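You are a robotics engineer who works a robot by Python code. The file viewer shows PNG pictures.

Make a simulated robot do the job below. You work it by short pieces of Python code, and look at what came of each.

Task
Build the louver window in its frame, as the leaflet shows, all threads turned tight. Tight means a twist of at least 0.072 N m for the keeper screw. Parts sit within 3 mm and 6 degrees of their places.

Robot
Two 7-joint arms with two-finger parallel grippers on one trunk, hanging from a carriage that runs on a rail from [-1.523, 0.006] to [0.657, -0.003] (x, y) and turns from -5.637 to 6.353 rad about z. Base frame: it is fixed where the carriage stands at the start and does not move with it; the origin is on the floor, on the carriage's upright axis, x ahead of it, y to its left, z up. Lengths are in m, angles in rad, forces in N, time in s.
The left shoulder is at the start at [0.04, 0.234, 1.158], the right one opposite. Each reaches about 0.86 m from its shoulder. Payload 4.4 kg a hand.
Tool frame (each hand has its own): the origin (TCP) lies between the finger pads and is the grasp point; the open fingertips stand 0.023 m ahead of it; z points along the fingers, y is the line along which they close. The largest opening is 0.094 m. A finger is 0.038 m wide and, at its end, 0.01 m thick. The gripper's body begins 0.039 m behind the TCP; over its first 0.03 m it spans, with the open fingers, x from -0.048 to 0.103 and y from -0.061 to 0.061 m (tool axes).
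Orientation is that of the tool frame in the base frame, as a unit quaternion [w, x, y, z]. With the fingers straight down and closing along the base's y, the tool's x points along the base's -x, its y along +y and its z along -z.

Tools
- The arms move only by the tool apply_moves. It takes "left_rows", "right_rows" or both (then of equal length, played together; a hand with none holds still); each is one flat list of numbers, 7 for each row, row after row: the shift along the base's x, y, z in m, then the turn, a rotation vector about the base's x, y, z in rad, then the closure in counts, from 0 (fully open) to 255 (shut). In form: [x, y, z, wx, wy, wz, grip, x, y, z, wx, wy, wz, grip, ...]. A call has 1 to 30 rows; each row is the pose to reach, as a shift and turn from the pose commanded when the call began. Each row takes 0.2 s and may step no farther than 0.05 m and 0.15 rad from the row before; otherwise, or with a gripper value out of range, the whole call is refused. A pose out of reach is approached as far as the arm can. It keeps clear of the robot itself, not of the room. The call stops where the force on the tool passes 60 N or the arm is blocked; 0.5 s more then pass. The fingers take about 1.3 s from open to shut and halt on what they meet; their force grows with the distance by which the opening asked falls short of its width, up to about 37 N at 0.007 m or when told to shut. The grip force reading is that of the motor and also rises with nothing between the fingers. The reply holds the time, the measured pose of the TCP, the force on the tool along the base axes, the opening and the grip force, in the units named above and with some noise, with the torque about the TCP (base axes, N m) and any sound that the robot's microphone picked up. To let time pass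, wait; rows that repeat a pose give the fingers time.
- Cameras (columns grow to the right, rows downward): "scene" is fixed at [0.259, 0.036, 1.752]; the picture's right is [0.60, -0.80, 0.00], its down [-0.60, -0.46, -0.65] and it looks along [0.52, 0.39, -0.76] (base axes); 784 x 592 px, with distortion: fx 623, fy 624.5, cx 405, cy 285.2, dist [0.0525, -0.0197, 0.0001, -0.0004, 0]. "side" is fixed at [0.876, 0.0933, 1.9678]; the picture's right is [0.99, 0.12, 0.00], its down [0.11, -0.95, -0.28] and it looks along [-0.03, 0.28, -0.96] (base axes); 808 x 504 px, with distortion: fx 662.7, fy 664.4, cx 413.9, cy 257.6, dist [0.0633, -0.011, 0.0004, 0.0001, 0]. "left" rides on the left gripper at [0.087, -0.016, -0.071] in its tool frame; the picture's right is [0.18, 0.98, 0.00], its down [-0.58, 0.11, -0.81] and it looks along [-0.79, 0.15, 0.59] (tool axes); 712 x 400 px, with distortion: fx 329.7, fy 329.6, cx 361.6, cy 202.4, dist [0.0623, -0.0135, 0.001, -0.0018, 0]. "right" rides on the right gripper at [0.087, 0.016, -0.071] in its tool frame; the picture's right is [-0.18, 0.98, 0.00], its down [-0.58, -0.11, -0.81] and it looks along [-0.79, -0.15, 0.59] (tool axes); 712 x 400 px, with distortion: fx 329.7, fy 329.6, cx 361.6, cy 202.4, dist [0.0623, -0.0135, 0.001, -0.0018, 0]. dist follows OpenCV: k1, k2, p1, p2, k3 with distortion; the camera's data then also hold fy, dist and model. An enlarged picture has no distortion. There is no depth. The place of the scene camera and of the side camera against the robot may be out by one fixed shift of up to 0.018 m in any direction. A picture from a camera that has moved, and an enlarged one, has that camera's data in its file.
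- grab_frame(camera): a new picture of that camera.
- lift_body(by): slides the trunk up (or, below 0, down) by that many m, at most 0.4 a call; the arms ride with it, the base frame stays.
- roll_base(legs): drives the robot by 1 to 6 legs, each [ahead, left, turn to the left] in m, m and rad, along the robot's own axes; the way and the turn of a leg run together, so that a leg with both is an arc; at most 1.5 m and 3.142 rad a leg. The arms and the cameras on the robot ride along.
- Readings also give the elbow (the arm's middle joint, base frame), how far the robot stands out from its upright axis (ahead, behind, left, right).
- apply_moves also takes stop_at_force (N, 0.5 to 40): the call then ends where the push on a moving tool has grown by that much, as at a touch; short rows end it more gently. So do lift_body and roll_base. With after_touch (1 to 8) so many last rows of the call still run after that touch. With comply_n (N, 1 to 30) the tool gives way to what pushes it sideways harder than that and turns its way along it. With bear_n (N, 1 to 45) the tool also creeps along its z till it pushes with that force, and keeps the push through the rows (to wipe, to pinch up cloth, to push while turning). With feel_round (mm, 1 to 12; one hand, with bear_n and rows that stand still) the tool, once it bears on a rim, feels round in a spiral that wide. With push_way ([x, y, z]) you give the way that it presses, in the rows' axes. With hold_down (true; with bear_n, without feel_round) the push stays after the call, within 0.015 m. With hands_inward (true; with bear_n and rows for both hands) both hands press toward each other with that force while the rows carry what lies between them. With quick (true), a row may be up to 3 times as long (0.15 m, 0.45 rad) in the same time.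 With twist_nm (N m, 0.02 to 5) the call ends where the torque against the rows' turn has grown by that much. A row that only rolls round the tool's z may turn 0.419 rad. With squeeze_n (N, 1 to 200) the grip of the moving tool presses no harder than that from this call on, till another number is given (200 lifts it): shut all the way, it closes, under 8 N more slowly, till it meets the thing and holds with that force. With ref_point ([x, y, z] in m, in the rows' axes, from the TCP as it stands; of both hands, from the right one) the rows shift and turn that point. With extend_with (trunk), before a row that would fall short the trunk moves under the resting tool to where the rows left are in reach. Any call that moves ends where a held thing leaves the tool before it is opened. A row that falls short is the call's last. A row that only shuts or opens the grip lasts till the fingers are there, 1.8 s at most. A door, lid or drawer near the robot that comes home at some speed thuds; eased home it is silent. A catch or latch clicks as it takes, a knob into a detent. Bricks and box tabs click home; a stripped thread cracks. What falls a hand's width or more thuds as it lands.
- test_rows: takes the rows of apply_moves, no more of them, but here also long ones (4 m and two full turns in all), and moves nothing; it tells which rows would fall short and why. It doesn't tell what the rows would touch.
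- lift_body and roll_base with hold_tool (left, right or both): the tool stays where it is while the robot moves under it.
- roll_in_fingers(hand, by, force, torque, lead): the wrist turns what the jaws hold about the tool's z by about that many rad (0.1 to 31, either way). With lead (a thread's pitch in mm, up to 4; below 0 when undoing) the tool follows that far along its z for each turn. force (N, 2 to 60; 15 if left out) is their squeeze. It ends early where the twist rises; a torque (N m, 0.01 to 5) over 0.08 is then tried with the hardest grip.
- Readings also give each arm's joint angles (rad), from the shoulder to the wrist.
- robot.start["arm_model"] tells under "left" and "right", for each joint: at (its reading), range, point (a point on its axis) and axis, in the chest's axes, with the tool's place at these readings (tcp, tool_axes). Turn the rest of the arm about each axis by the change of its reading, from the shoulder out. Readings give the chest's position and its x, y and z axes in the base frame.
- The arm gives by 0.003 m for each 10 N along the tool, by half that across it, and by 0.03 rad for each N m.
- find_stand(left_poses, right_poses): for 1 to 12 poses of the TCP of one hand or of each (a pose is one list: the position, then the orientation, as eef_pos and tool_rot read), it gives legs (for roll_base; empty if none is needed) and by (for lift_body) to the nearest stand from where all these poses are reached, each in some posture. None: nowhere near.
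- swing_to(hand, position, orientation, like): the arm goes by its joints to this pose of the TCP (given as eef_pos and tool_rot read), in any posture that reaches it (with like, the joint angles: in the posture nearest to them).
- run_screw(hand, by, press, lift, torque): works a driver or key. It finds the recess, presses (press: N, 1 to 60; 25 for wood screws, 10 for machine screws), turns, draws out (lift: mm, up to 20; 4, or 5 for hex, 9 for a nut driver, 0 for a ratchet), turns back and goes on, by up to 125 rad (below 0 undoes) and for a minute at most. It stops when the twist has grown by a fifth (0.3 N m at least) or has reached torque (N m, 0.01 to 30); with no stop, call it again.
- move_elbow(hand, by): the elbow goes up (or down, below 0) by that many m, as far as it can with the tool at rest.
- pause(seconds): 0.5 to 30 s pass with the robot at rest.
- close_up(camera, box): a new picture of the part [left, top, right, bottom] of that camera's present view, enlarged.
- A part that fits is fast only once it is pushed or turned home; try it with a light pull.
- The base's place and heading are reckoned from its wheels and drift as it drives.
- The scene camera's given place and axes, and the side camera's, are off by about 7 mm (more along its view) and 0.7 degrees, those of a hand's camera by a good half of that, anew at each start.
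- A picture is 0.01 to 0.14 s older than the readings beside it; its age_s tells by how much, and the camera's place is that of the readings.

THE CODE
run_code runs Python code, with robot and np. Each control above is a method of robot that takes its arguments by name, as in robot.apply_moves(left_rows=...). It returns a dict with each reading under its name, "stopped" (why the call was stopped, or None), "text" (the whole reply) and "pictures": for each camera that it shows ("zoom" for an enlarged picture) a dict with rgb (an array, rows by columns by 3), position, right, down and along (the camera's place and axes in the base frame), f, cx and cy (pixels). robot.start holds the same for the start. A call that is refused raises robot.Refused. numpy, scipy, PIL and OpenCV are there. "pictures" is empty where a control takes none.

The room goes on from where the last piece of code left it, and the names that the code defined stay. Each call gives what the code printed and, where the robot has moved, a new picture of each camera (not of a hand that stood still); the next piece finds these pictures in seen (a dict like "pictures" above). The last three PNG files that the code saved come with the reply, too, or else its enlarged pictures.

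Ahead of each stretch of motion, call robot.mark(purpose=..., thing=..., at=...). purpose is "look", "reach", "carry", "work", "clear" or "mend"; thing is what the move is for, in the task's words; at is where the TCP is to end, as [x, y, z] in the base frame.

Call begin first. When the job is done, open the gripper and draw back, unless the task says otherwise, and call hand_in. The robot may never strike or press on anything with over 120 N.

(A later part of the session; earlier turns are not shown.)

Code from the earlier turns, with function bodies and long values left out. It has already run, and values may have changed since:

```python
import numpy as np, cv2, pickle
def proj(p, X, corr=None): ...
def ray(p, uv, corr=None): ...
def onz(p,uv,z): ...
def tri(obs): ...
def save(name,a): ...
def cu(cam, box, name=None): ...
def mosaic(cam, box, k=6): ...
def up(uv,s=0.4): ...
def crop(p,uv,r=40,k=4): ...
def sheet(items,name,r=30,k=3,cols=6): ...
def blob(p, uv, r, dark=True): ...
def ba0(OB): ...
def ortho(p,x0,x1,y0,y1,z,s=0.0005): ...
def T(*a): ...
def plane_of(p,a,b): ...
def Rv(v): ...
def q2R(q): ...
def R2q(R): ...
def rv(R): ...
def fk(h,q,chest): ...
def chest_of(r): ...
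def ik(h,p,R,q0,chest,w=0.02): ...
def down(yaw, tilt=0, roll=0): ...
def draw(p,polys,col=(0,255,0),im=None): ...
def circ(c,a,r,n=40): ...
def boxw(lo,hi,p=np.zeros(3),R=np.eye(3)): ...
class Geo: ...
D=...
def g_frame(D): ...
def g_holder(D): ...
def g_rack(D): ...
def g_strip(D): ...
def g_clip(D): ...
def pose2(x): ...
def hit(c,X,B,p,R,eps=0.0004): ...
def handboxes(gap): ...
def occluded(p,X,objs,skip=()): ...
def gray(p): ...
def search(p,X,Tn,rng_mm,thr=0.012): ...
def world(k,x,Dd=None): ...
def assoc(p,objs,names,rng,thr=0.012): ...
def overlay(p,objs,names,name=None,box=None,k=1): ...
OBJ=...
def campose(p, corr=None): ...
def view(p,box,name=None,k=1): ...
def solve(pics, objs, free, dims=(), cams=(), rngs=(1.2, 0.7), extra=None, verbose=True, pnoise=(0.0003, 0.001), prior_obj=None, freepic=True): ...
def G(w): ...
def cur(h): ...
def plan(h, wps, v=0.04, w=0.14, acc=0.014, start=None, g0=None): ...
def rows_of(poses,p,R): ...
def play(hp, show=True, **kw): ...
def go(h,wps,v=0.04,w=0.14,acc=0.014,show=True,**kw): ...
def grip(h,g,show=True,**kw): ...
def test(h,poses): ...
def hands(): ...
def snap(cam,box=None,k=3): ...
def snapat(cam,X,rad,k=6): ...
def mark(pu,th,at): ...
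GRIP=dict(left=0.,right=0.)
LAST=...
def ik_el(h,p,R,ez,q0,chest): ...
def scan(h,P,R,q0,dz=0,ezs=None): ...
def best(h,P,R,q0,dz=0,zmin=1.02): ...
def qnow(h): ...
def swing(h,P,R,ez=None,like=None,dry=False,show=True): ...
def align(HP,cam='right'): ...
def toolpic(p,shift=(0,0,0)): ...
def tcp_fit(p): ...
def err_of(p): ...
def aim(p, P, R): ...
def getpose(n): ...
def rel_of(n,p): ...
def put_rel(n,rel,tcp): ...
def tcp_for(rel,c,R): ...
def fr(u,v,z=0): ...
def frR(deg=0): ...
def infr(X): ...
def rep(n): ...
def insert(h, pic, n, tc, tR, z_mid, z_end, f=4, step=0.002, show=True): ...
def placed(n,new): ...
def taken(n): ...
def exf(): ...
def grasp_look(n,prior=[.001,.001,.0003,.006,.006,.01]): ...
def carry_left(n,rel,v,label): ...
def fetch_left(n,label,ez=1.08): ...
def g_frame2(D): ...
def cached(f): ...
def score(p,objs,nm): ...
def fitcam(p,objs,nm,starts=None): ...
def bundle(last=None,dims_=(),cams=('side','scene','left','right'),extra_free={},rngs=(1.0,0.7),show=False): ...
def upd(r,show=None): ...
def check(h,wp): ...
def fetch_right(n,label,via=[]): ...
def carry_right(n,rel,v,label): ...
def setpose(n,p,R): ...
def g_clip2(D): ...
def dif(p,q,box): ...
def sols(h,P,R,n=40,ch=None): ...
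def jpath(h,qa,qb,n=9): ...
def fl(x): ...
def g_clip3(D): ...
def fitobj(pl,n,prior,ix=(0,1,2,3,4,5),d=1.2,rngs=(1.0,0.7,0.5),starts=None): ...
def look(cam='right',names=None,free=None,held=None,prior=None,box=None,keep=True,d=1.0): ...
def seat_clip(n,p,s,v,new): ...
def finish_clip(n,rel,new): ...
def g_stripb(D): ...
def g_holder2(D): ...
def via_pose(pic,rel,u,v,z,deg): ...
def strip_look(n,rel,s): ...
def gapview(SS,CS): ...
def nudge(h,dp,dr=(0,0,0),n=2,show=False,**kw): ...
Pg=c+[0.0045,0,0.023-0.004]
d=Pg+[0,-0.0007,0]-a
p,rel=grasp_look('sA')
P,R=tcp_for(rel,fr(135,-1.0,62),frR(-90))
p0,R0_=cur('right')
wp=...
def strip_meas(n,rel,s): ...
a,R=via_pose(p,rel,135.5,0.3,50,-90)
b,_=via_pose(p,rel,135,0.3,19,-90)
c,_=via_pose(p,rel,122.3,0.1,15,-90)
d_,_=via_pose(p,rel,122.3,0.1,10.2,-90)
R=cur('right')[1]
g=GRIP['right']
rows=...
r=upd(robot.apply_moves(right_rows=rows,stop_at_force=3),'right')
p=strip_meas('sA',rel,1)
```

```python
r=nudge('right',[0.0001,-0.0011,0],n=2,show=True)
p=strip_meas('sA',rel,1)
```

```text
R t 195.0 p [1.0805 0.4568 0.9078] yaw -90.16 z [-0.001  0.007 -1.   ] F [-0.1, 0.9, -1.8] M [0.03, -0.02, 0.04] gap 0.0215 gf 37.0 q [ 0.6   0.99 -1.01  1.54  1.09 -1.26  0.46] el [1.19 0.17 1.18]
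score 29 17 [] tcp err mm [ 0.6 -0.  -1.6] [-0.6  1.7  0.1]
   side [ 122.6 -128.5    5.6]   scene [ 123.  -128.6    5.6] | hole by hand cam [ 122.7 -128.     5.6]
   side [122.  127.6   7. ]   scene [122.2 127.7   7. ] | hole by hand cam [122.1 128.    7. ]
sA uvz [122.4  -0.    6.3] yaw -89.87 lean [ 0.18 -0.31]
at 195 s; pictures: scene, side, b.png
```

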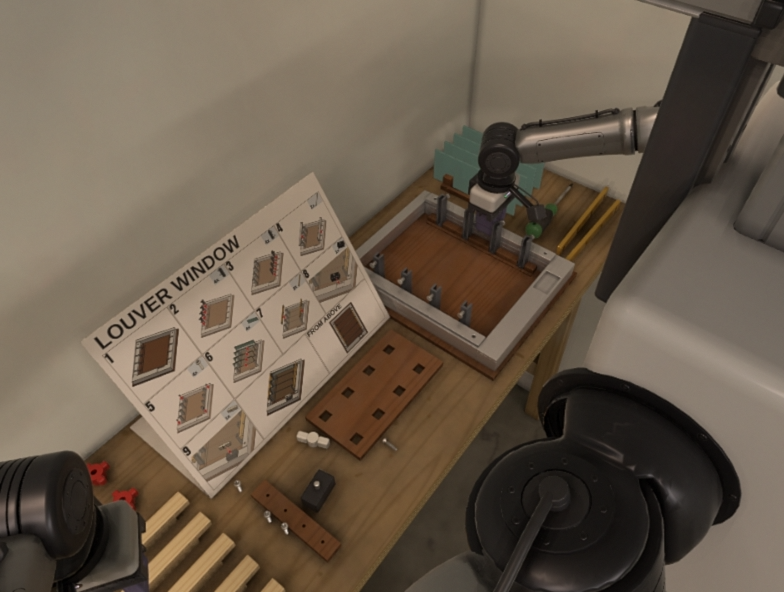

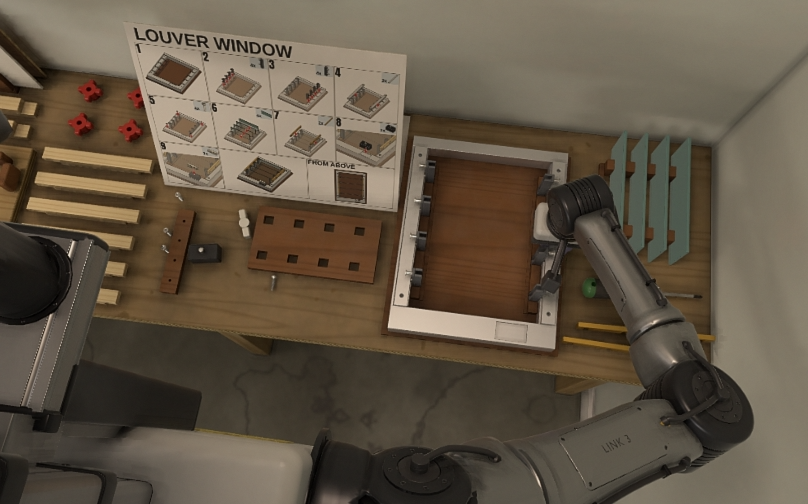

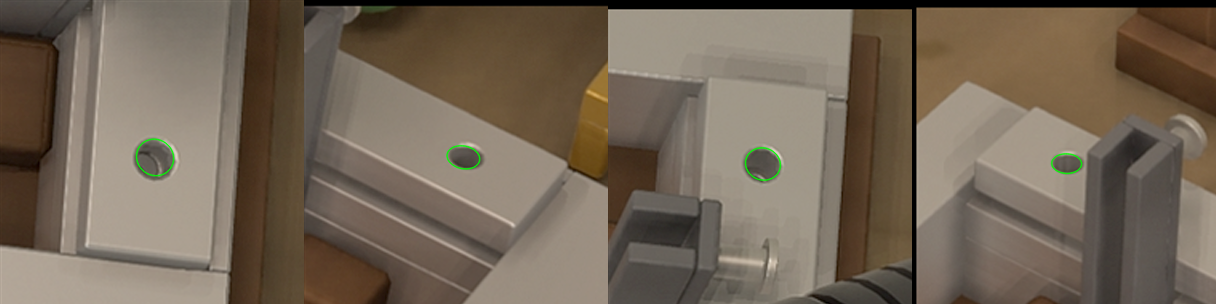

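```python
r=nudge('right',[0,0.0001,-0.0016],n=2,show=True,stop_at_force=3)
mark('clear','right keeper strip',cur('right')[0]+[0,0,0.05])
r=grip('right',G(0.029),show=False)
placed('sA','kR'); setpose('kR',fr(122.5,-0.2,3.05),frR(-90))
def holes():
    out=[]; H={}
    for nm,u,v in (('LN',-1,-1),('LF',-1,1),('RN',1,-1),('RF',1,1)):
        hp=fr(u*122.5,v*128.1,3.05); ob=[]
        for cam in ('side','scene'):
            q=snapat(cam,hp,16)
            try:
                uu,ab=blob(q,proj(q,hp),q['f']*0.0031/np.linalg.norm(hp-q['position'])); ob.append((q,uu)); print(nm,cam,infr(onz(q,uu,hp[2])).round(1),end='  ')
            except Exception as e: pass
            out.append(view(q,[0,0,190,190],None,1.0)['rgb'])
        if len(ob)==2: print('tri',infr(tri(ob)[0]).round(1))
    save('c.png',np.hstack(out))
holes()
S4=snapat('side',[0.614,0.345,0.845],22); C4=snapat('scene',[0.614,0.345,0.845],22)
V1=view(S4,[0,0,264,264],'a.png',3); V2=view(C4,[0,0,264,264],'b.png',3)
```

```text
R t 195.6 p [1.0795 0.4561 0.9064] yaw -90.16 z [-0.004  0.004 -1.   ] F [0.0, 2.3, -0.6] M [-0.06, 0.02, -0.03] gap 0.0215 gf 37.8 q [ 0.6   0.99 -1.01  1.53  1.09 -1.26  0.45] el [1.19 0.17 1.18]
LN side [-122. -128.    3.]  LN scene [-121.3 -128.     3. ]  tri [-121.9 -128.3    3.9]
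LF side [-122.2  128.4    3. ]  LF scene [-149.5   96.3    3.1]  tri [-121.5  135.5  -39.5]
RN side [ 122.4 -128.3    3. ]  RN scene [ 123.1 -128.3    3.1]  tri [ 122.2 -128.6    4. ]
RF side [122.5 128.1   3. ]  RF scene [123.2 128.1   3. ]  tri [122.4 127.6   3.9]
at 196 s; pictures: scene, right, side, c.png, a.png, b.png
```

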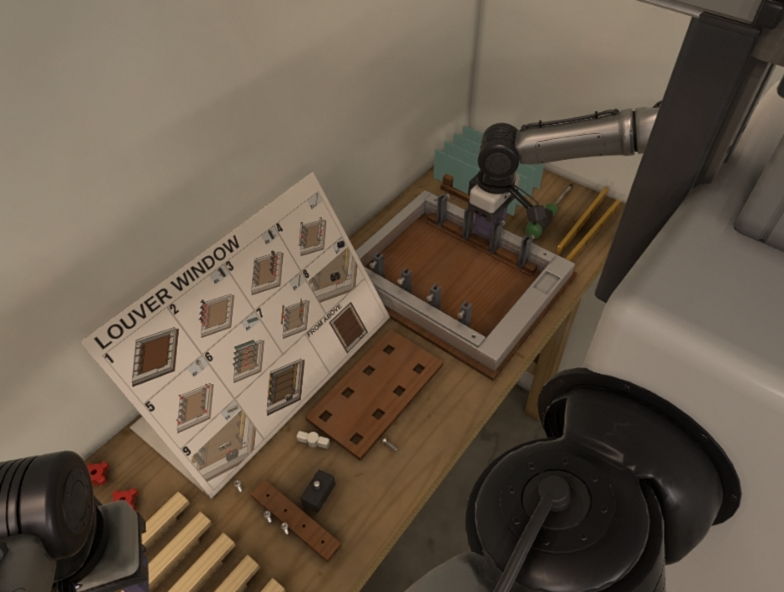

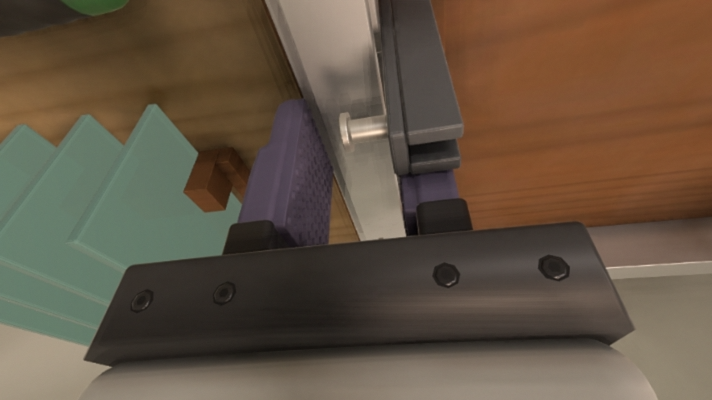

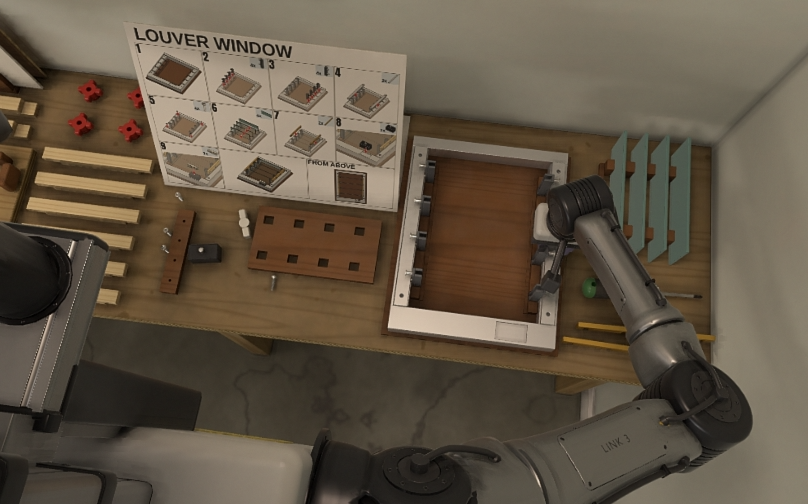

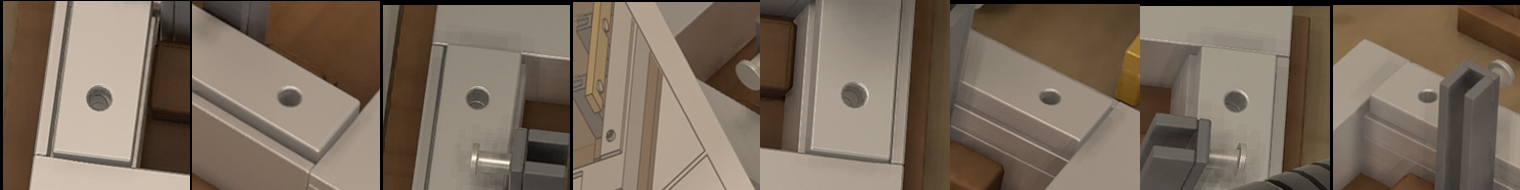

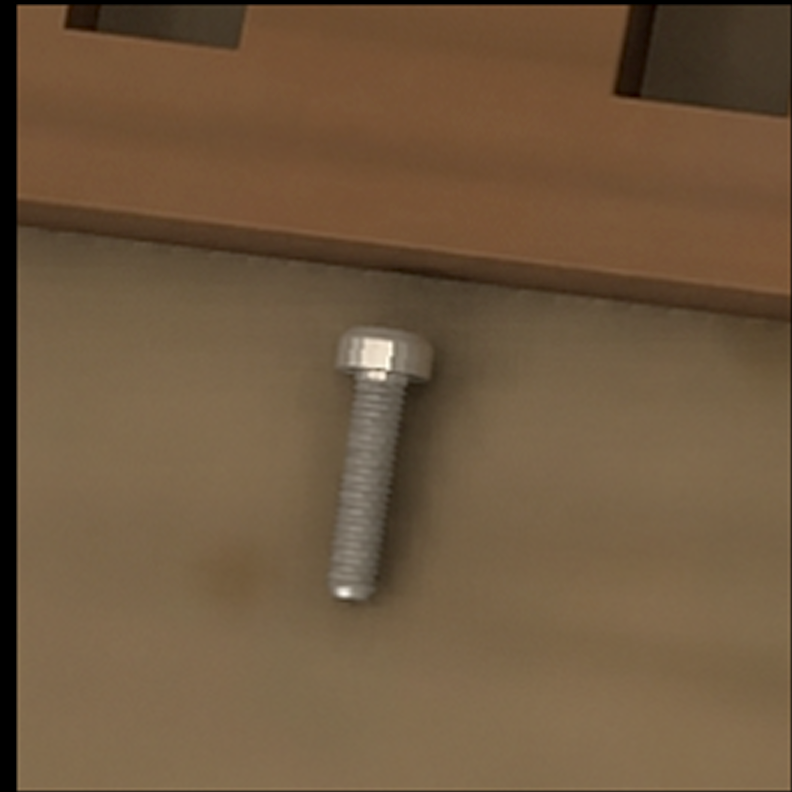

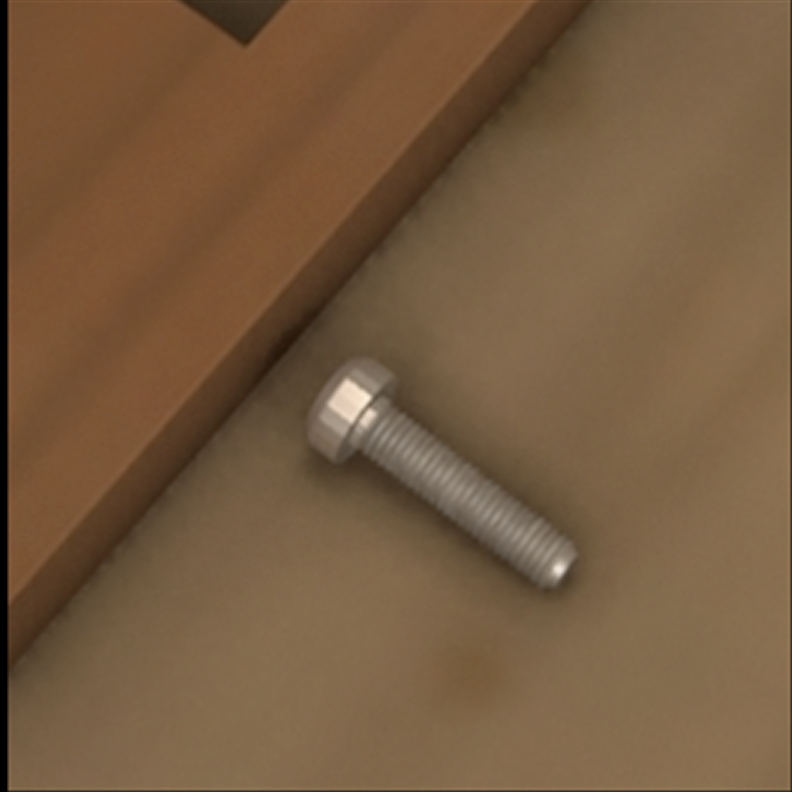

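```python
D['st']=8.8
for n in('kL','kR'): OBJ[n][1][2]=OBJ['frame'][1][2]+0.0039
OBJ['kL'][1][:2]=fr(-122.1,0.05)[:2]; OBJ['kR'][1][:2]=fr(122.4,-0.2)[:2]
hd,e1=T(V1,(384,350),V2,(351,409)); tp_,e2=T(V1,(351,600),V2,(563,572)); print(hd,e1,tp_,e2,np.linalg.norm(hd-tp_))
hd=onz(V1,(384,350),0.8439); tp_=onz(V1,(351,600),0.8416); print(hd,tp_)
ax=(hd-tp_)/np.linalg.norm(hd-tp_); yaw=np.degrees(np.arctan2(-ax[1],-ax[0])); print(ax,yaw)
Rg=down(yaw); axh=ax*[1,1,0]; axh/=np.linalg.norm(axh)
Pg=tp_+axh*(0.0125-0.019); Pg[2]=0.8391+0.023+0.0006; print(Pg)
ch=chest_of(LAST)
qp,e1,e2=ik('left',Pg+[0,0,0.04],Rg,np.array([1.0,0.3,-1.7,1.7,1.1,-1.5,1.2]),ch); print(qp,e1,e2); jpath('left',qnow('left'),qp,7)
# screw frame: z from tip to head, y along the closing line
Rs0=np.array([np.cross(Rg[:,1],ax),Rg[:,1],ax]).T; top0=tp_+ax*0.026
for yw in(-25,0):
    Rs1=down(yw)@np.diag([1,-1,-1.])@Rv([0,np.radians(15),0]); top1=np.array([0.83,0.39,1.09])
    M=Rs1@Rs0.T; Rh=M@Rg; Ph=top1+M@(Pg-top0); print(Ph,Rh[:,2],Rh[:,0]); sols('left',Ph,Rh,12)
```

```text
[0.6103 0.349  0.8438] [0.0004 0.0004] [0.6106 0.3254 0.8404] [0.0002 0.0002] 0.023870508457568478
[0.6102 0.3494 0.8439] [0.611  0.325  0.8416]
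[-0.0298  0.9951  0.0938] -88.28431907902213
[0.6111 0.3185 0.8627]
[ 0.8467  0.4504 -1.6722  1.951   0.8055 -1.4552  1.6322] 8.788110974702077e-06 0.000328464023091728
[0.24 0.36 1.14] x [-0.57 -0.82  0.  ] z [ 0. -0. -1.] el [0.05 0.1  1.35] wr [0.24 0.36 1.3 ]
[0.283 0.382 1.093] x [-0.48 -0.88  0.05] z [-0.03 -0.03 -1.  ] el [0.06 0.16 1.32] wr [0.29 0.39 1.25]
[0.336 0.393 1.046] x [-0.38 -0.92  0.07] z [-0.06 -0.05 -1.  ] el [0.09 0.21 1.28] wr [0.35 0.4  1.21]
[0.396 0.392 1.   ] x [-0.28 -0.96  0.07] z [-0.07 -0.05 -1.  ] el [0.13 0.25 1.24] wr [0.41 0.4  1.16]
[0.463 0.379 0.959] x [-0.18 -0.98  0.06] z [-0.07 -0.04 -1.  ] el [0.18 0.28 1.2 ] wr [0.47 0.39 1.12]
[0.535 0.354 0.926] x [-0.08 -1.    0.03] z [-0.05 -0.02 -1.  ] el [0.23 0.3  1.16] wr [0.54 0.36 1.09]
[0.611 0.318 0.903] x [ 0.03 -1.    0.  ] z [-0. -0. -1.] el [0.29 0.31 1.12] wr [0.61 0.32 1.06]
[0.8039 0.4022 1.0661] [ 0.8496 -0.3962 -0.3483] [-0.3157  0.1472 -0.9374]
[ 1.57  0.07 -2.29  1.55 -2.58 -0.56 -2.39] margin 0.27 elbow [0.42 0.42 1.34]
[ 1.01  0.26 -1.5   1.55 -0.99  0.72  1.86] margin 0.66 elbow [0.36 0.36 1.17]
[ 0.74  0.18 -1.11  1.55  1.76 -1.02 -1.12] margin 0.58 elbow [0.38 0.3  1.09]
[0.8012 0.39   1.0661] [ 0.9374  0.     -0.3483] [-0.3483  0.     -0.9374]
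[ 0.41  0.14 -0.87  1.83 -2.03  0.94  2.47] margin 0.53 elbow [0.4  0.21 1.02]
[ 0.68  0.3  -1.21  1.83  1.2  -0.62 -0.47] margin 0.69 elbow [0.34 0.28 1.08]
[ 1.19  0.32 -1.83  1.83 -2.51  0.12 -2.64] margin 0.35 elbow [0.34 0.38 1.22]
at 196 s; pictures: none, as the robot has not moved
```

```python
Rs1=down(-25)@np.diag([1,-1,-1.])@Rv([0,np.radians(15),0]); top1=np.array([0.83,0.39,1.09]); M=Rs1@Rs0.T; Rh=M@Rg; Ph=top1+M@(Pg-top0)
Rr=Rs1@np.diag([1,-1,-1.]); Pw=top1+Rs1[:,2]*0.08+[0.09,0,0]
p0,R0_=cur('right'); mark('mend','tipped screw: right hand waits for it',Pw)
wp=[(p0+[0,0,0.065],R0_,None,0.015,0.02),(Pw,Rr,G(0.020))]; check('right',wp)
pl,Rl=cur('left')
r=play({'right':plan('right',wp),'left':[(pl,Rl,G(0.018))]})
mark('mend','tipped screw: left hand reaches it',Pg)
qp,e1,e2=ik('left',Pg+[0,0,0.035],Rg,qp,chest_of(LAST))
r=swing('left',Pg+[0,0,0.035],Rg,like=qp)
p=look('left',keep=False); a,Q=tcp_fit(p); print(a-Pg,rv(Q@Rg.T))
q=overlay(p,OBJ,list(OBJ),None,k=0.75); im=overlay(p,OBJ,list(OBJ),'a.png',k=0.75)
q=view(p,[800,0,1350,500],None,2); save('b.png',draw(q,[circ(hd,ax,0.00475),circ(tp_,ax,0.0025)]))
```

```text
R t 200.1 p [0.9391 0.3798 1.1663] yaw -24.79 z [-0.231  0.112 -0.966] F [0.0, -0.1, -0.4] M [-0.02, 0.0, -0.01] gap 0.0204 gf 0.1 q [ 0.84  1.18 -0.85  2.31  1.44 -1.51 -0.14] el [1.23 0.16 1.27]
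L t 200.1 p [0.2391 0.3614 1.1403] yaw -124.97 z [ 0.  0. -1.] F [0.7, -0.4, -0.3] M [0.01, 0.04, 0.0] gap 0.0182 gf 0.0 q [ 1.25  1.52 -1.42  2.22  1.45 -1.44  0.12] el [0.05 0.1  1.35]
L t 203.1 p [0.6108 0.3192 0.8965] yaw -88.22 z [ 0. -0. -1.] F [0.0, -0.1, 0.2] M [0.0, -0.05, -0.01] gap 0.0182 gf 0.1 q [ 0.87  0.44 -1.71  1.94  0.81 -1.42  1.65] el [0.29 0.31 1.13]
score 37 6 [] tcp err mm [0.1 0.3 0.5] [ 1.   1.2 -3.1]
[-0.0002  0.001   0.0343] [ 0.001   0.0012 -0.0019]
at 203 s; pictures: scene, right, left, side, a.png, b.png
```

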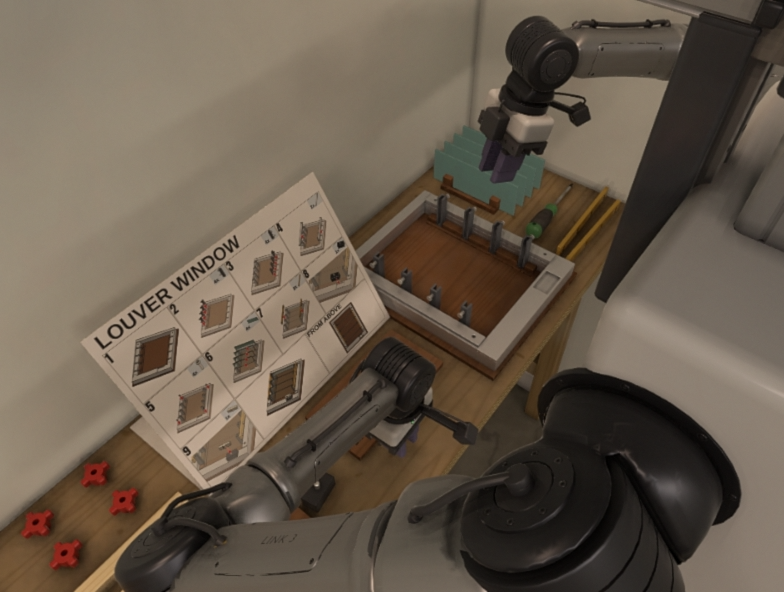

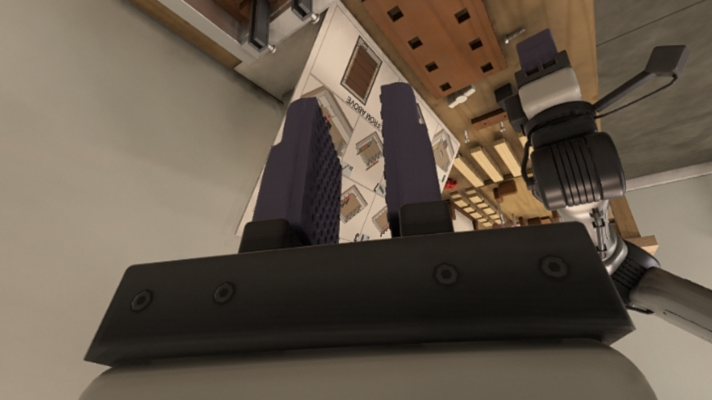

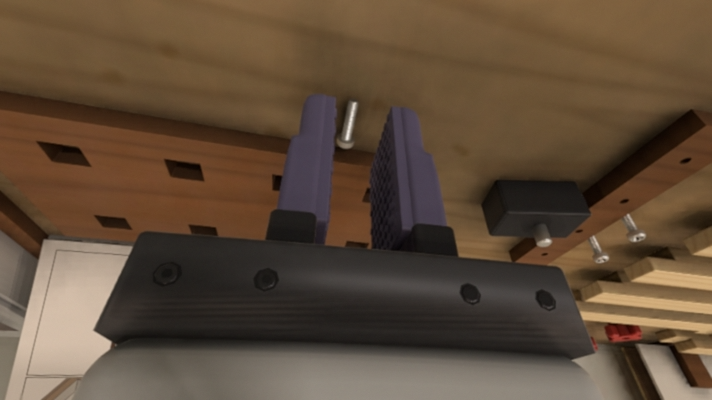

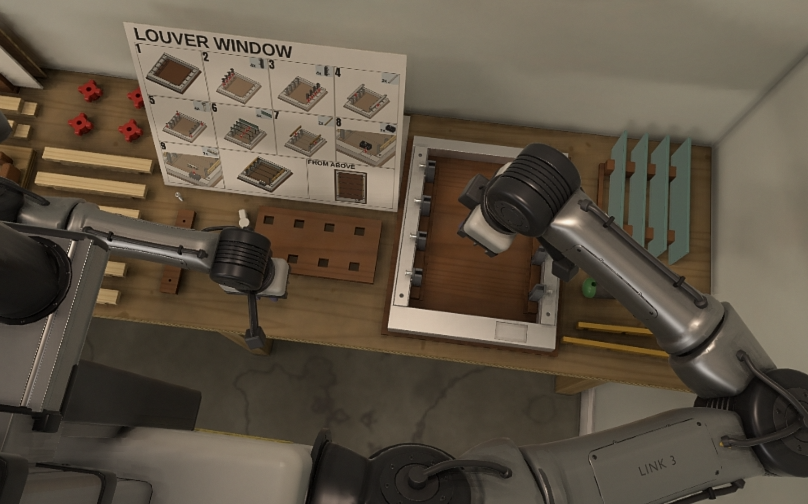

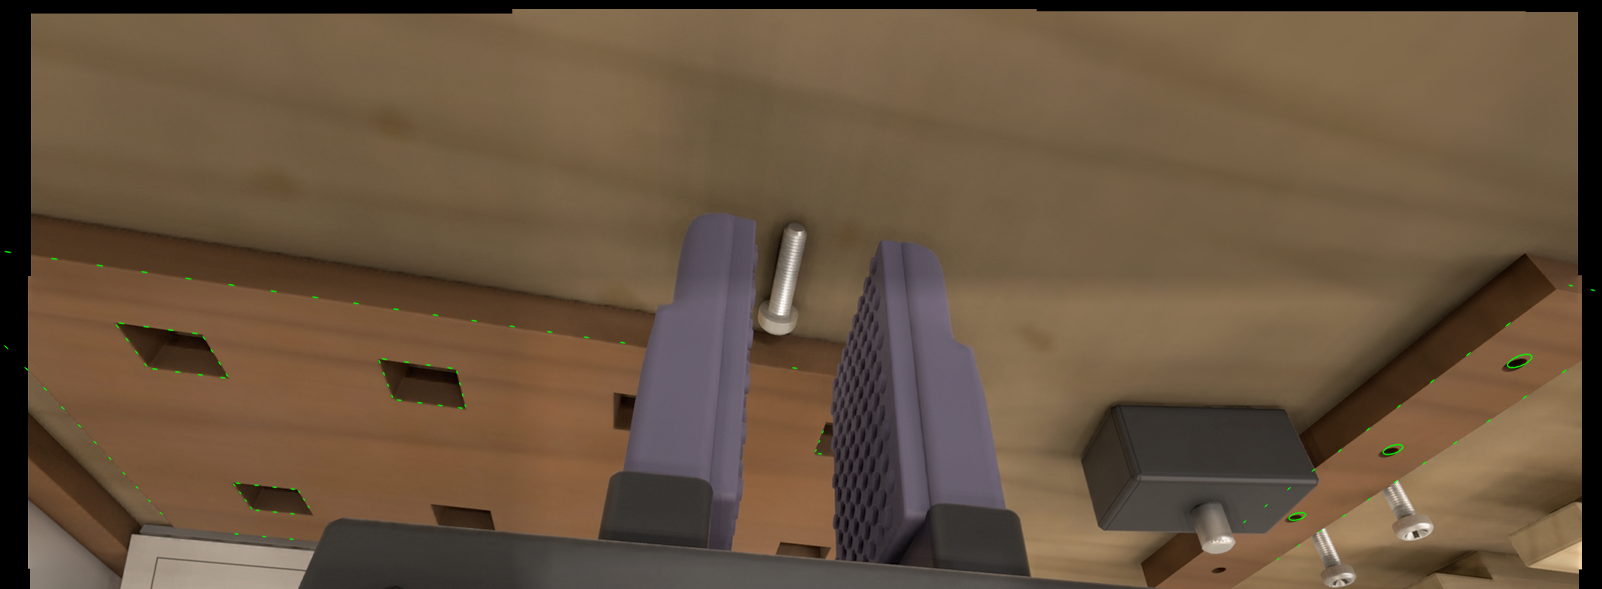

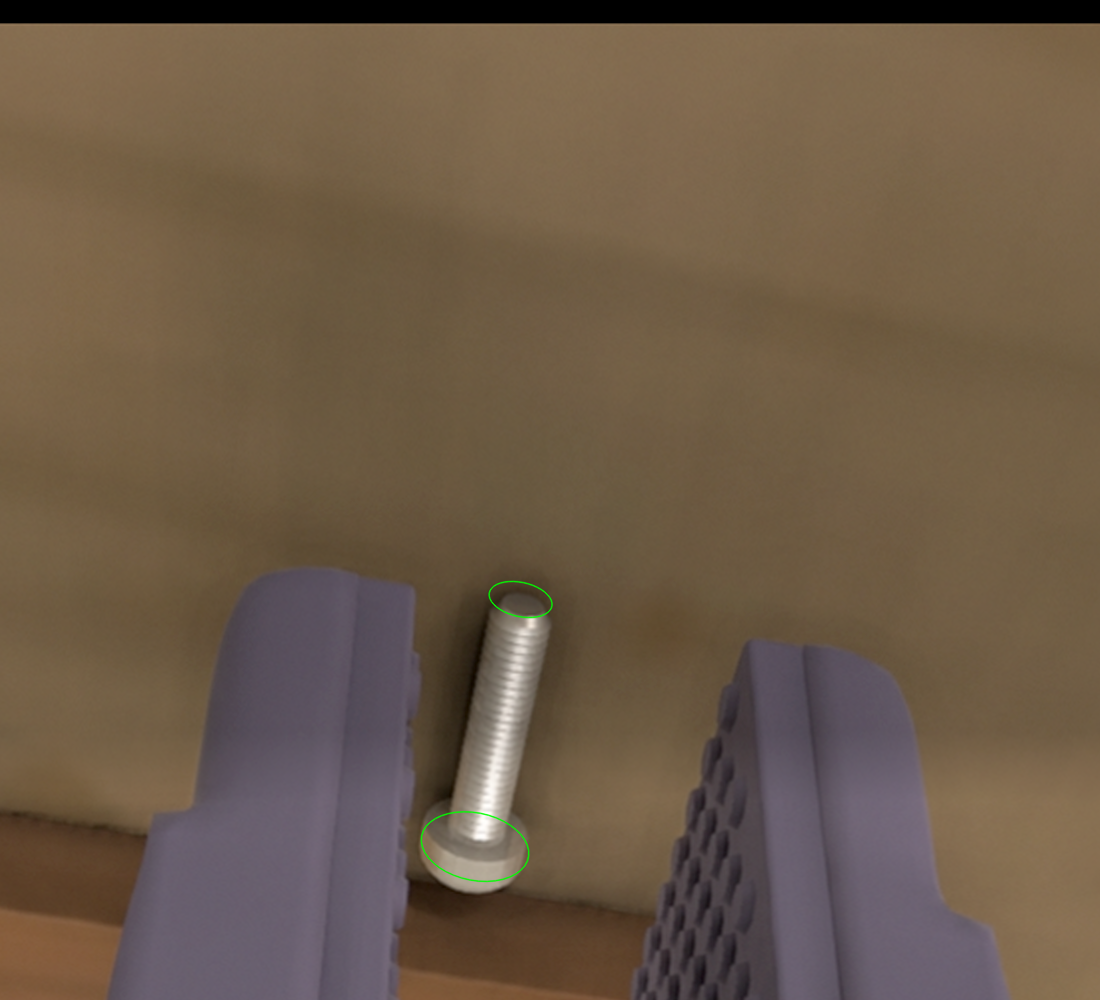

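```python
a,Q=tcp_fit(p); d=Pg-a+np.array([0,0.001,0]); p0,R0_=cur('left')
r=go('left',[(p0+d+[0,0,0.004],R0_,G(0.013))],v=0.012,show=False)
r=nudge('left',[0,0,-0.006],n=5,show=True,stop_at_force=2.5)
if r['left_force'][2]>1.5: r=nudge('left',[0,0,0.0004],n=1,show=True)
r=grip('left',255,squeeze_n=20)
p=look('left',keep=False); a,Q=tcp_fit(p); print(a-Pg)
q=view(p,[800,150,1350,650],None,2); save('b.png',draw(q,[circ(hd,ax,0.00475),circ(tp_,ax,0.0025)]))
```

```text
L t 205.8 p [0.6119 0.3178 0.8626] yaw -88.22 z [ 0. -0. -1.] F [0.4, -0.5, 0.0] M [-0.01, -0.01, 0.03] gap 0.0135 gf 0.0 q [ 0.82  0.43 -1.72  1.85  0.77 -1.36  1.61] el [0.3  0.3  1.11]
  stopped: stopped in row 5 (left hand): the force on the tool changed by as much as was asked {}
L t 207.0 p [0.6119 0.3178 0.8626] yaw -88.22 z [ 0. -0. -1.] F [0.1, 0.6, -1.4] M [0.01, -0.01, -0.01] gap 0.0029 gf 17.5 q [ 0.82  0.43 -1.72  1.85  0.77 -1.36  1.61] el [0.3  0.3  1.11]
  stopped: None {'left_mean force': [0.11, -0.12, 0.27]}
score 18 14 [] tcp err mm [-0.7  0.9 -0.1] [-0.1  0.7  1.2]
[ 0.0001  0.0002 -0.0002]
at 207 s; pictures: scene, left, side, b.png
```

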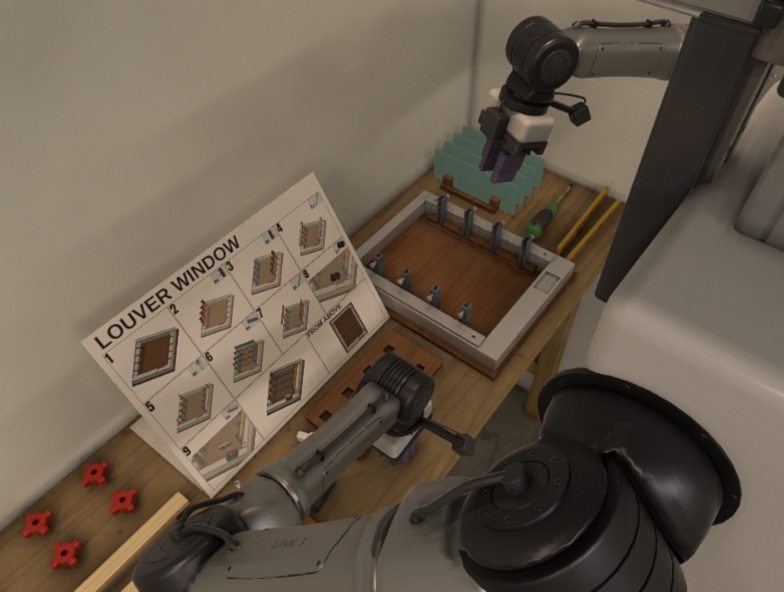

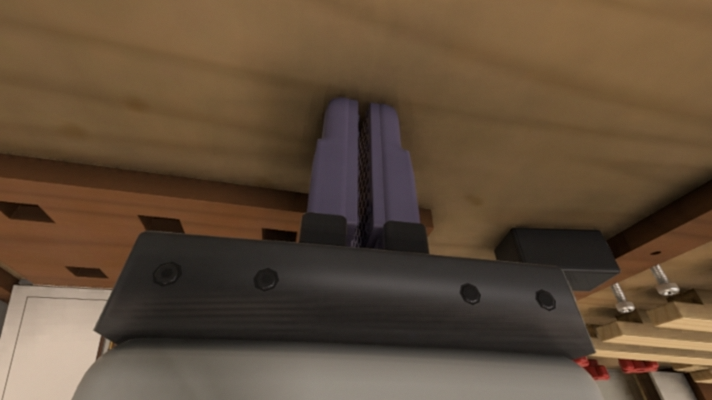

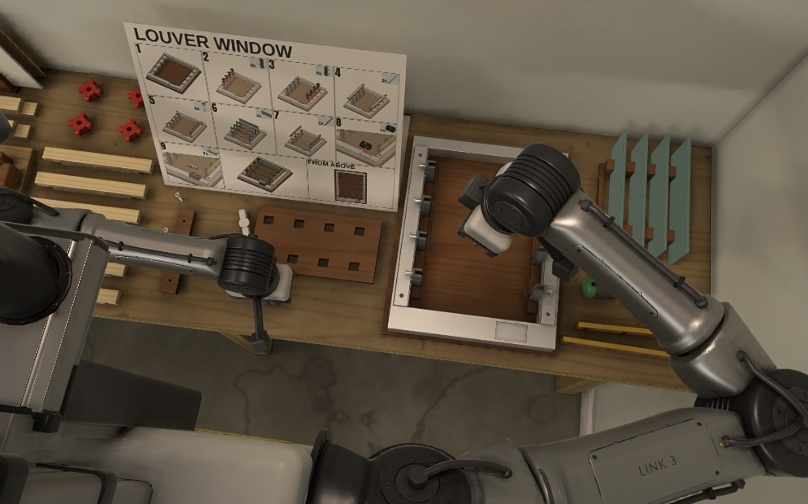

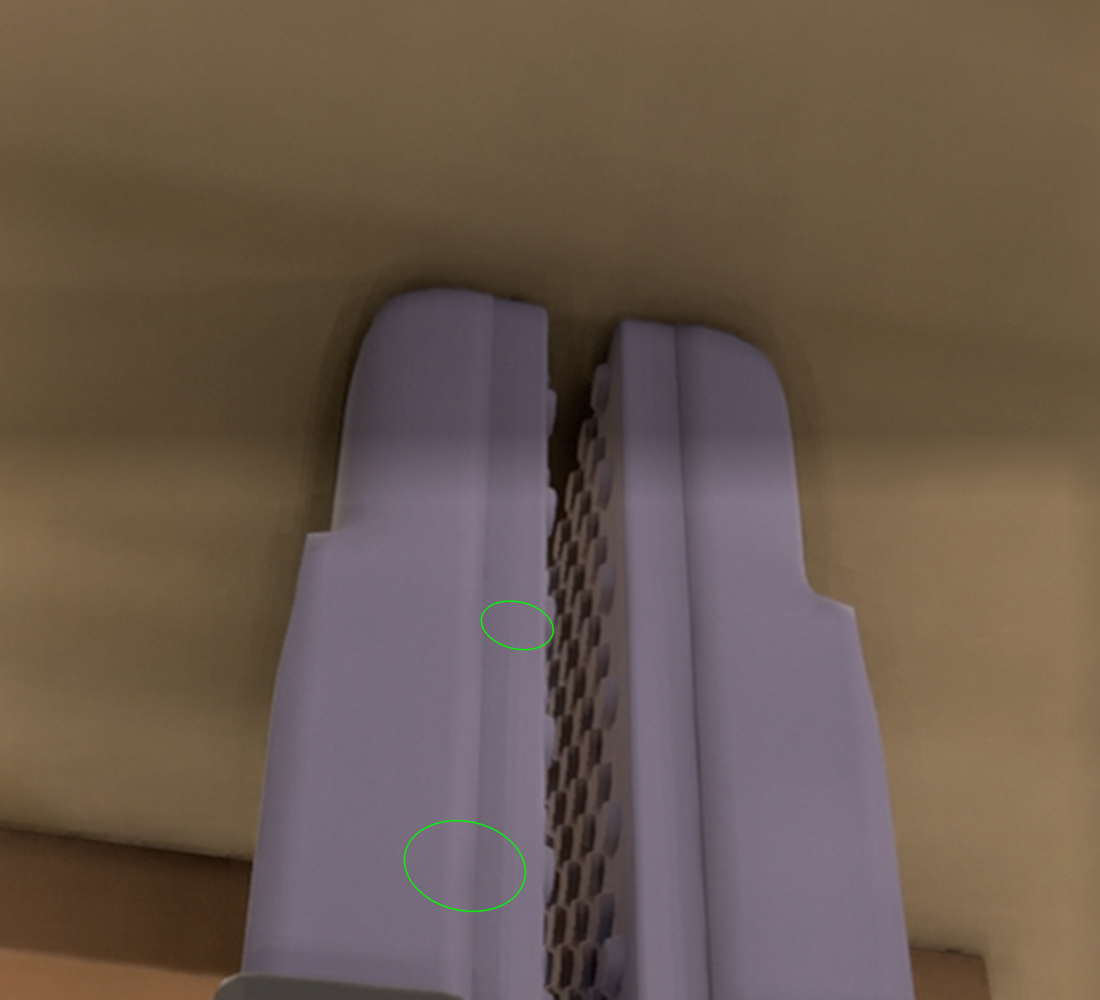

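```python
mark('mend','tipped screw: turn it upright for the right hand',Ph)
p0,R0_=cur('left')
r=go('left',[(p0+[0.03,0.01,0.13],R0_,None)],v=0.03,acc=0.008)
ch=chest_of(LAST)
qh,e1,e2=ik('left',Ph,Rh,np.array([0.74,0.18,-1.11,1.55,1.76,-1.02,-1.12]),ch); jpath('left',qnow('left'),qh,7)
qh2,e1,e2=ik('left',Ph,Rh,np.array([1.01,0.26,-1.5,1.55,-0.99,0.72,1.86]),ch); jpath('left',qnow('left'),qh2,7)
a,Q=cur('left'); X=a+Q@np.array([-0.025,0,0.019])
b=snap('right',[0,0,10,10]); uv=proj(b,X)/3; print(uv)
q=snap('right',[uv[0]-45,max(uv[1]-35,0),uv[0]+45,max(uv[1]-35,0)+70],6); view(q,[0,0,540,420],'a.png',1.5)
q=snapat('side',X,20); view(q,[0,0,240,240],'b.png',2)
```

```text
L t 209.0 p [0.641  0.3294 0.9922] yaw -88.22 z [ 0. -0. -1.] F [-0.4, 0.2, -0.3] M [0.03, -0.01, 0.0] gap 0.0029 gf 17.8 q [ 0.97  0.39 -1.59  2.06  0.97 -1.62  1.72] el [0.31 0.34 1.16]
[0.64  0.329 0.993] x [ 0.03 -1.    0.  ] z [-0. -0. -1.] el [0.31 0.34 1.16] wr [0.64 0.33 1.15]
[0.672 0.329 0.995] x [-0.36 -0.93  0.09] z [ 0.13 -0.15 -0.98] el [0.33 0.34 1.15] wr [0.65 0.35 1.15]
[0.705 0.332 1.002] x [-0.67 -0.74  0.02] z [ 0.27 -0.28 -0.92] el [0.34 0.33 1.13] wr [0.66 0.38 1.15]
[0.736 0.34  1.014] x [-0.84 -0.5  -0.2 ] z [ 0.43 -0.37 -0.82] el [0.35 0.33 1.12] wr [0.67 0.4  1.15]
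[0.764 0.354 1.03 ] x [-0.81 -0.28 -0.51] z [ 0.58 -0.43 -0.69] el [0.36 0.32 1.11] wr [0.67 0.42 1.14]
[0.787 0.374 1.048] x [-0.61 -0.06 -0.79] z [ 0.73 -0.44 -0.53] el [0.37 0.31 1.1 ] wr [0.67 0.45 1.13]
[0.804 0.402 1.066] x [-0.32  0.15 -0.94] z [ 0.85 -0.4  -0.35] el [0.38 0.3  1.09] wr [0.67 0.47 1.12]
[0.64  0.329 0.993] x [ 0.03 -1.    0.  ] z [-0. -0. -1.] el [0.31 0.34 1.16] wr [0.64 0.33 1.15]
[0.708 0.399 1.005] x [ 0.11 -0.96 -0.27] z [ 0.37  0.29 -0.88] el [0.32 0.34 1.16] wr [0.65 0.35 1.15]
[0.762 0.451 1.048] x [ 0.15 -0.85 -0.51] z [ 0.67  0.47 -0.58] el [0.33 0.35 1.16] wr [0.65 0.38 1.14]
[0.8   0.467 1.096] x [ 0.12 -0.68 -0.72] z [ 0.87  0.42 -0.25] el [0.34 0.35 1.16] wr [0.66 0.4  1.14]
[0.822 0.451 1.122] x [ 0.03 -0.45 -0.89] z [ 0.98  0.18 -0.06] el [0.34 0.35 1.16] wr [0.66 0.42 1.13]
[0.825 0.421 1.111] x [-0.12 -0.17 -0.98] z [ 0.99 -0.14 -0.1 ] el [0.35 0.36 1.16] wr [0.67 0.44 1.13]
[0.804 0.402 1.066] x [-0.32  0.15 -0.94] z [ 0.85 -0.4  -0.35] el [0.36 0.36 1.17] wr [0.67 0.47 1.12]
[513.5901 110.6537]
at 209 s; pictures: scene, left, side, a.png, b.png
```

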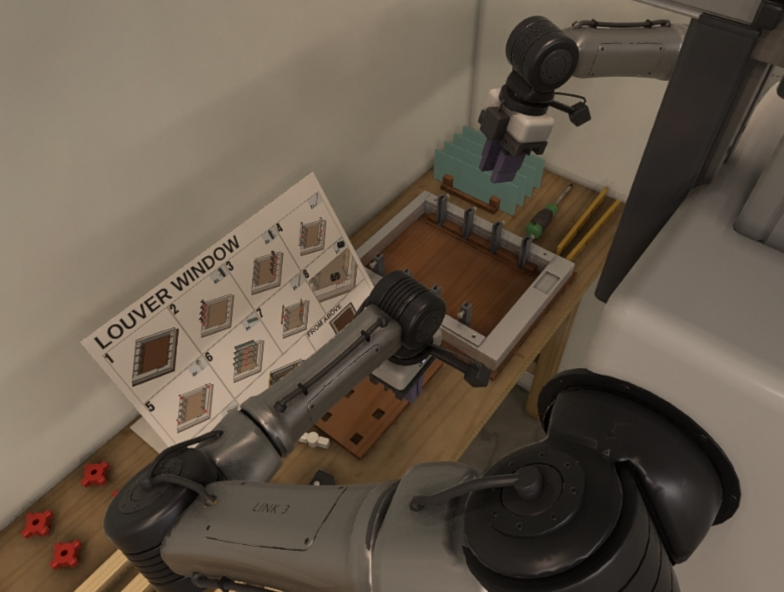

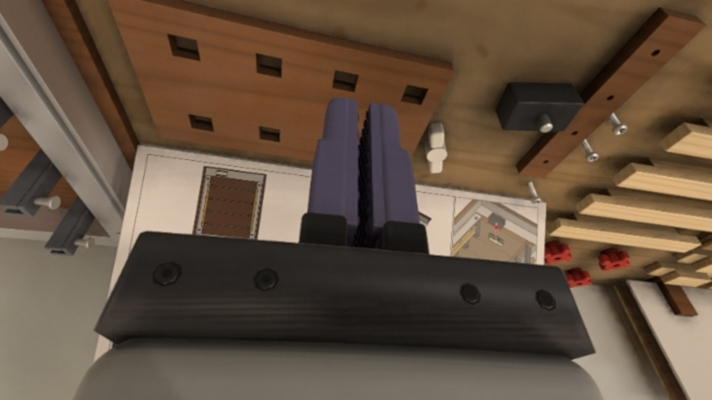

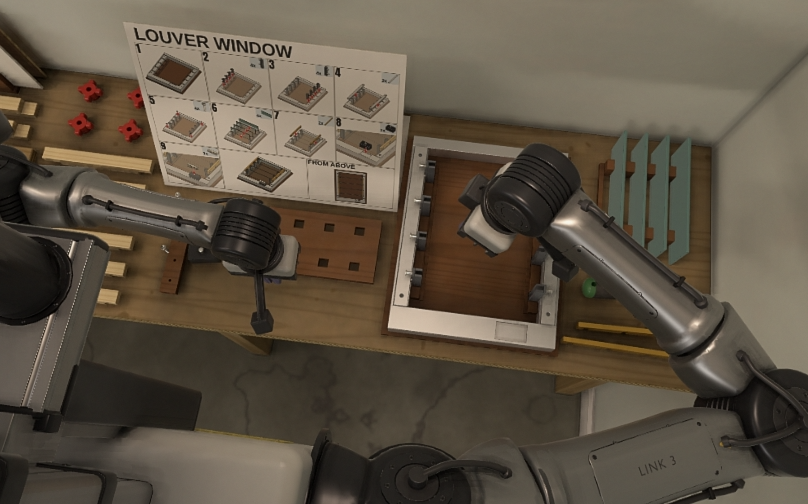

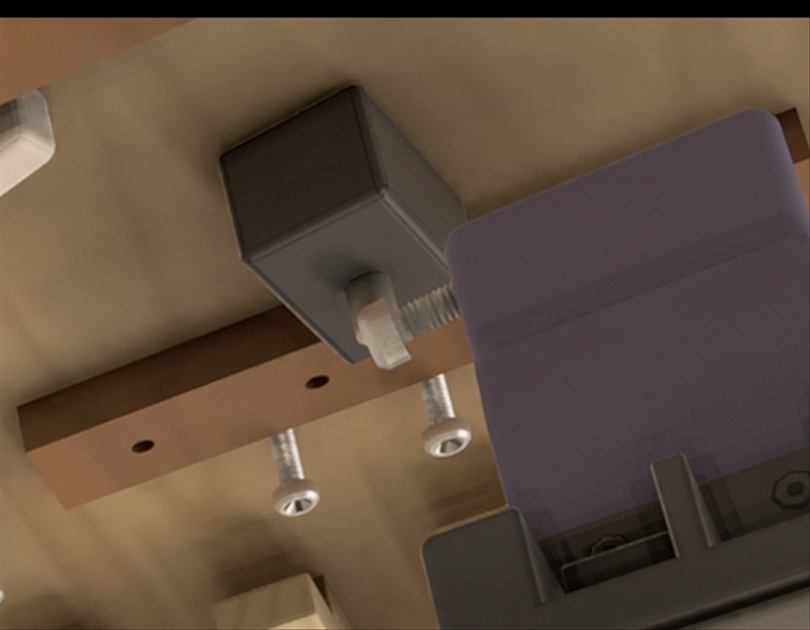

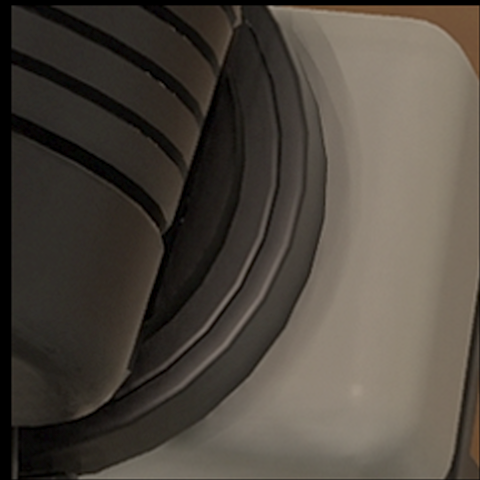

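```python
relW=(Rg.T@(top0-Pg),Rg.T@Rs0)
r=swing('left',Ph,Rh,like=qh); assert r['left_finger_gap']>0.002
a,Q=cur('left'); top=a+Q@relW[0]; Rs=Q@relW[1]
Rr=Rs@np.diag([1,-1,-1.]); Pr=top+Rs[:,2]*0.0175
mark('mend','tipped screw: right hand takes its head',Pr)
wp=[(Pr+Rs[:,2]*0.04+[0.01,0,0],Rr,None,0.02),(Pr+Rs[:,2]*0.018,Rr,None)]; check('right',wp+[(Pr,Rr)])
r=go('right',wp,v=0.03)
def screw_polys(top,ax,cam):
    ax=np.asarray(ax,float); P=[circ(top,ax,0.0036),circ(top-ax*0.0012,ax,0.00475),circ(top-ax*0.004,ax,0.00475),circ(top-ax*0.026,ax,0.0018)]
    s=np.cross(ax,cam-top); s/=np.linalg.norm(s)
    return P+[[top-ax*0.005+s*k*0.0025,top-ax*0.025+s*k*0.0025] for k in(-1,1)]
def screw_view(cam,top,ax,rad=None,k=3,q=None):
    if q is None:
        if cam in('left','right'):
            b=snap(cam,[0,0,10,10]); uv=proj(b,top-np.asarray(ax)*0.012)/3; rad=rad or 45
            q=snap(cam,[uv[0]-rad,max(uv[1]-rad,0),uv[0]+rad,max(uv[1]-rad,0)+2*rad],6); k=1.2
        else: q=snapat(cam,top-np.asarray(ax)*0.012,rad or 18)
    v=view(q,[0,0,q['rgb'].shape[1],q['rgb'].shape[0]],None,k); return v,draw(v,screw_polys(top,ax,campose(v)[1]))
def hs(name,*ims):
    H=max(i.shape[0] for i in ims); save(name,np.hstack([np.pad(i,((0,H-i.shape[0]),(0,0),(0,0))) for i in ims]))
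W1,i1=screw_view('right',top,Rs[:,2]); W2,i2=screw_view('scene',top,Rs[:,2]); W3,i3=screw_view('side',top,Rs[:,2])
hs('a.png',i1,i2); hs('b.png',W1['rgb'],W2['rgb']); save('c.png',i3)
```

```text
L t 212.9 p [0.804  0.4016 1.0646] yaw 155.58 z [ 0.848 -0.397 -0.351] F [-0.3, -0.4, 0.8] M [-0.01, -0.05, 0.0] gap 0.0029 gf 17.7 q [ 0.72  0.18 -1.08  1.56  1.74 -1.04 -1.11] el [0.39 0.3  1.09]
R t 214.6 p [0.8372 0.3868 1.1233] yaw -24.98 z [-0.237  0.103 -0.966] F [0.5, 0.6, -0.2] M [-0.02, 0.0, -0.03] gap 0.0204 gf 0.2 q [ 0.87  0.88 -1.01  2.3   1.22 -1.58  0.09] el [1.16 0.24 1.2 ]
at 215 s; pictures: scene, right, left, side, a.png, b.png, c.png
```

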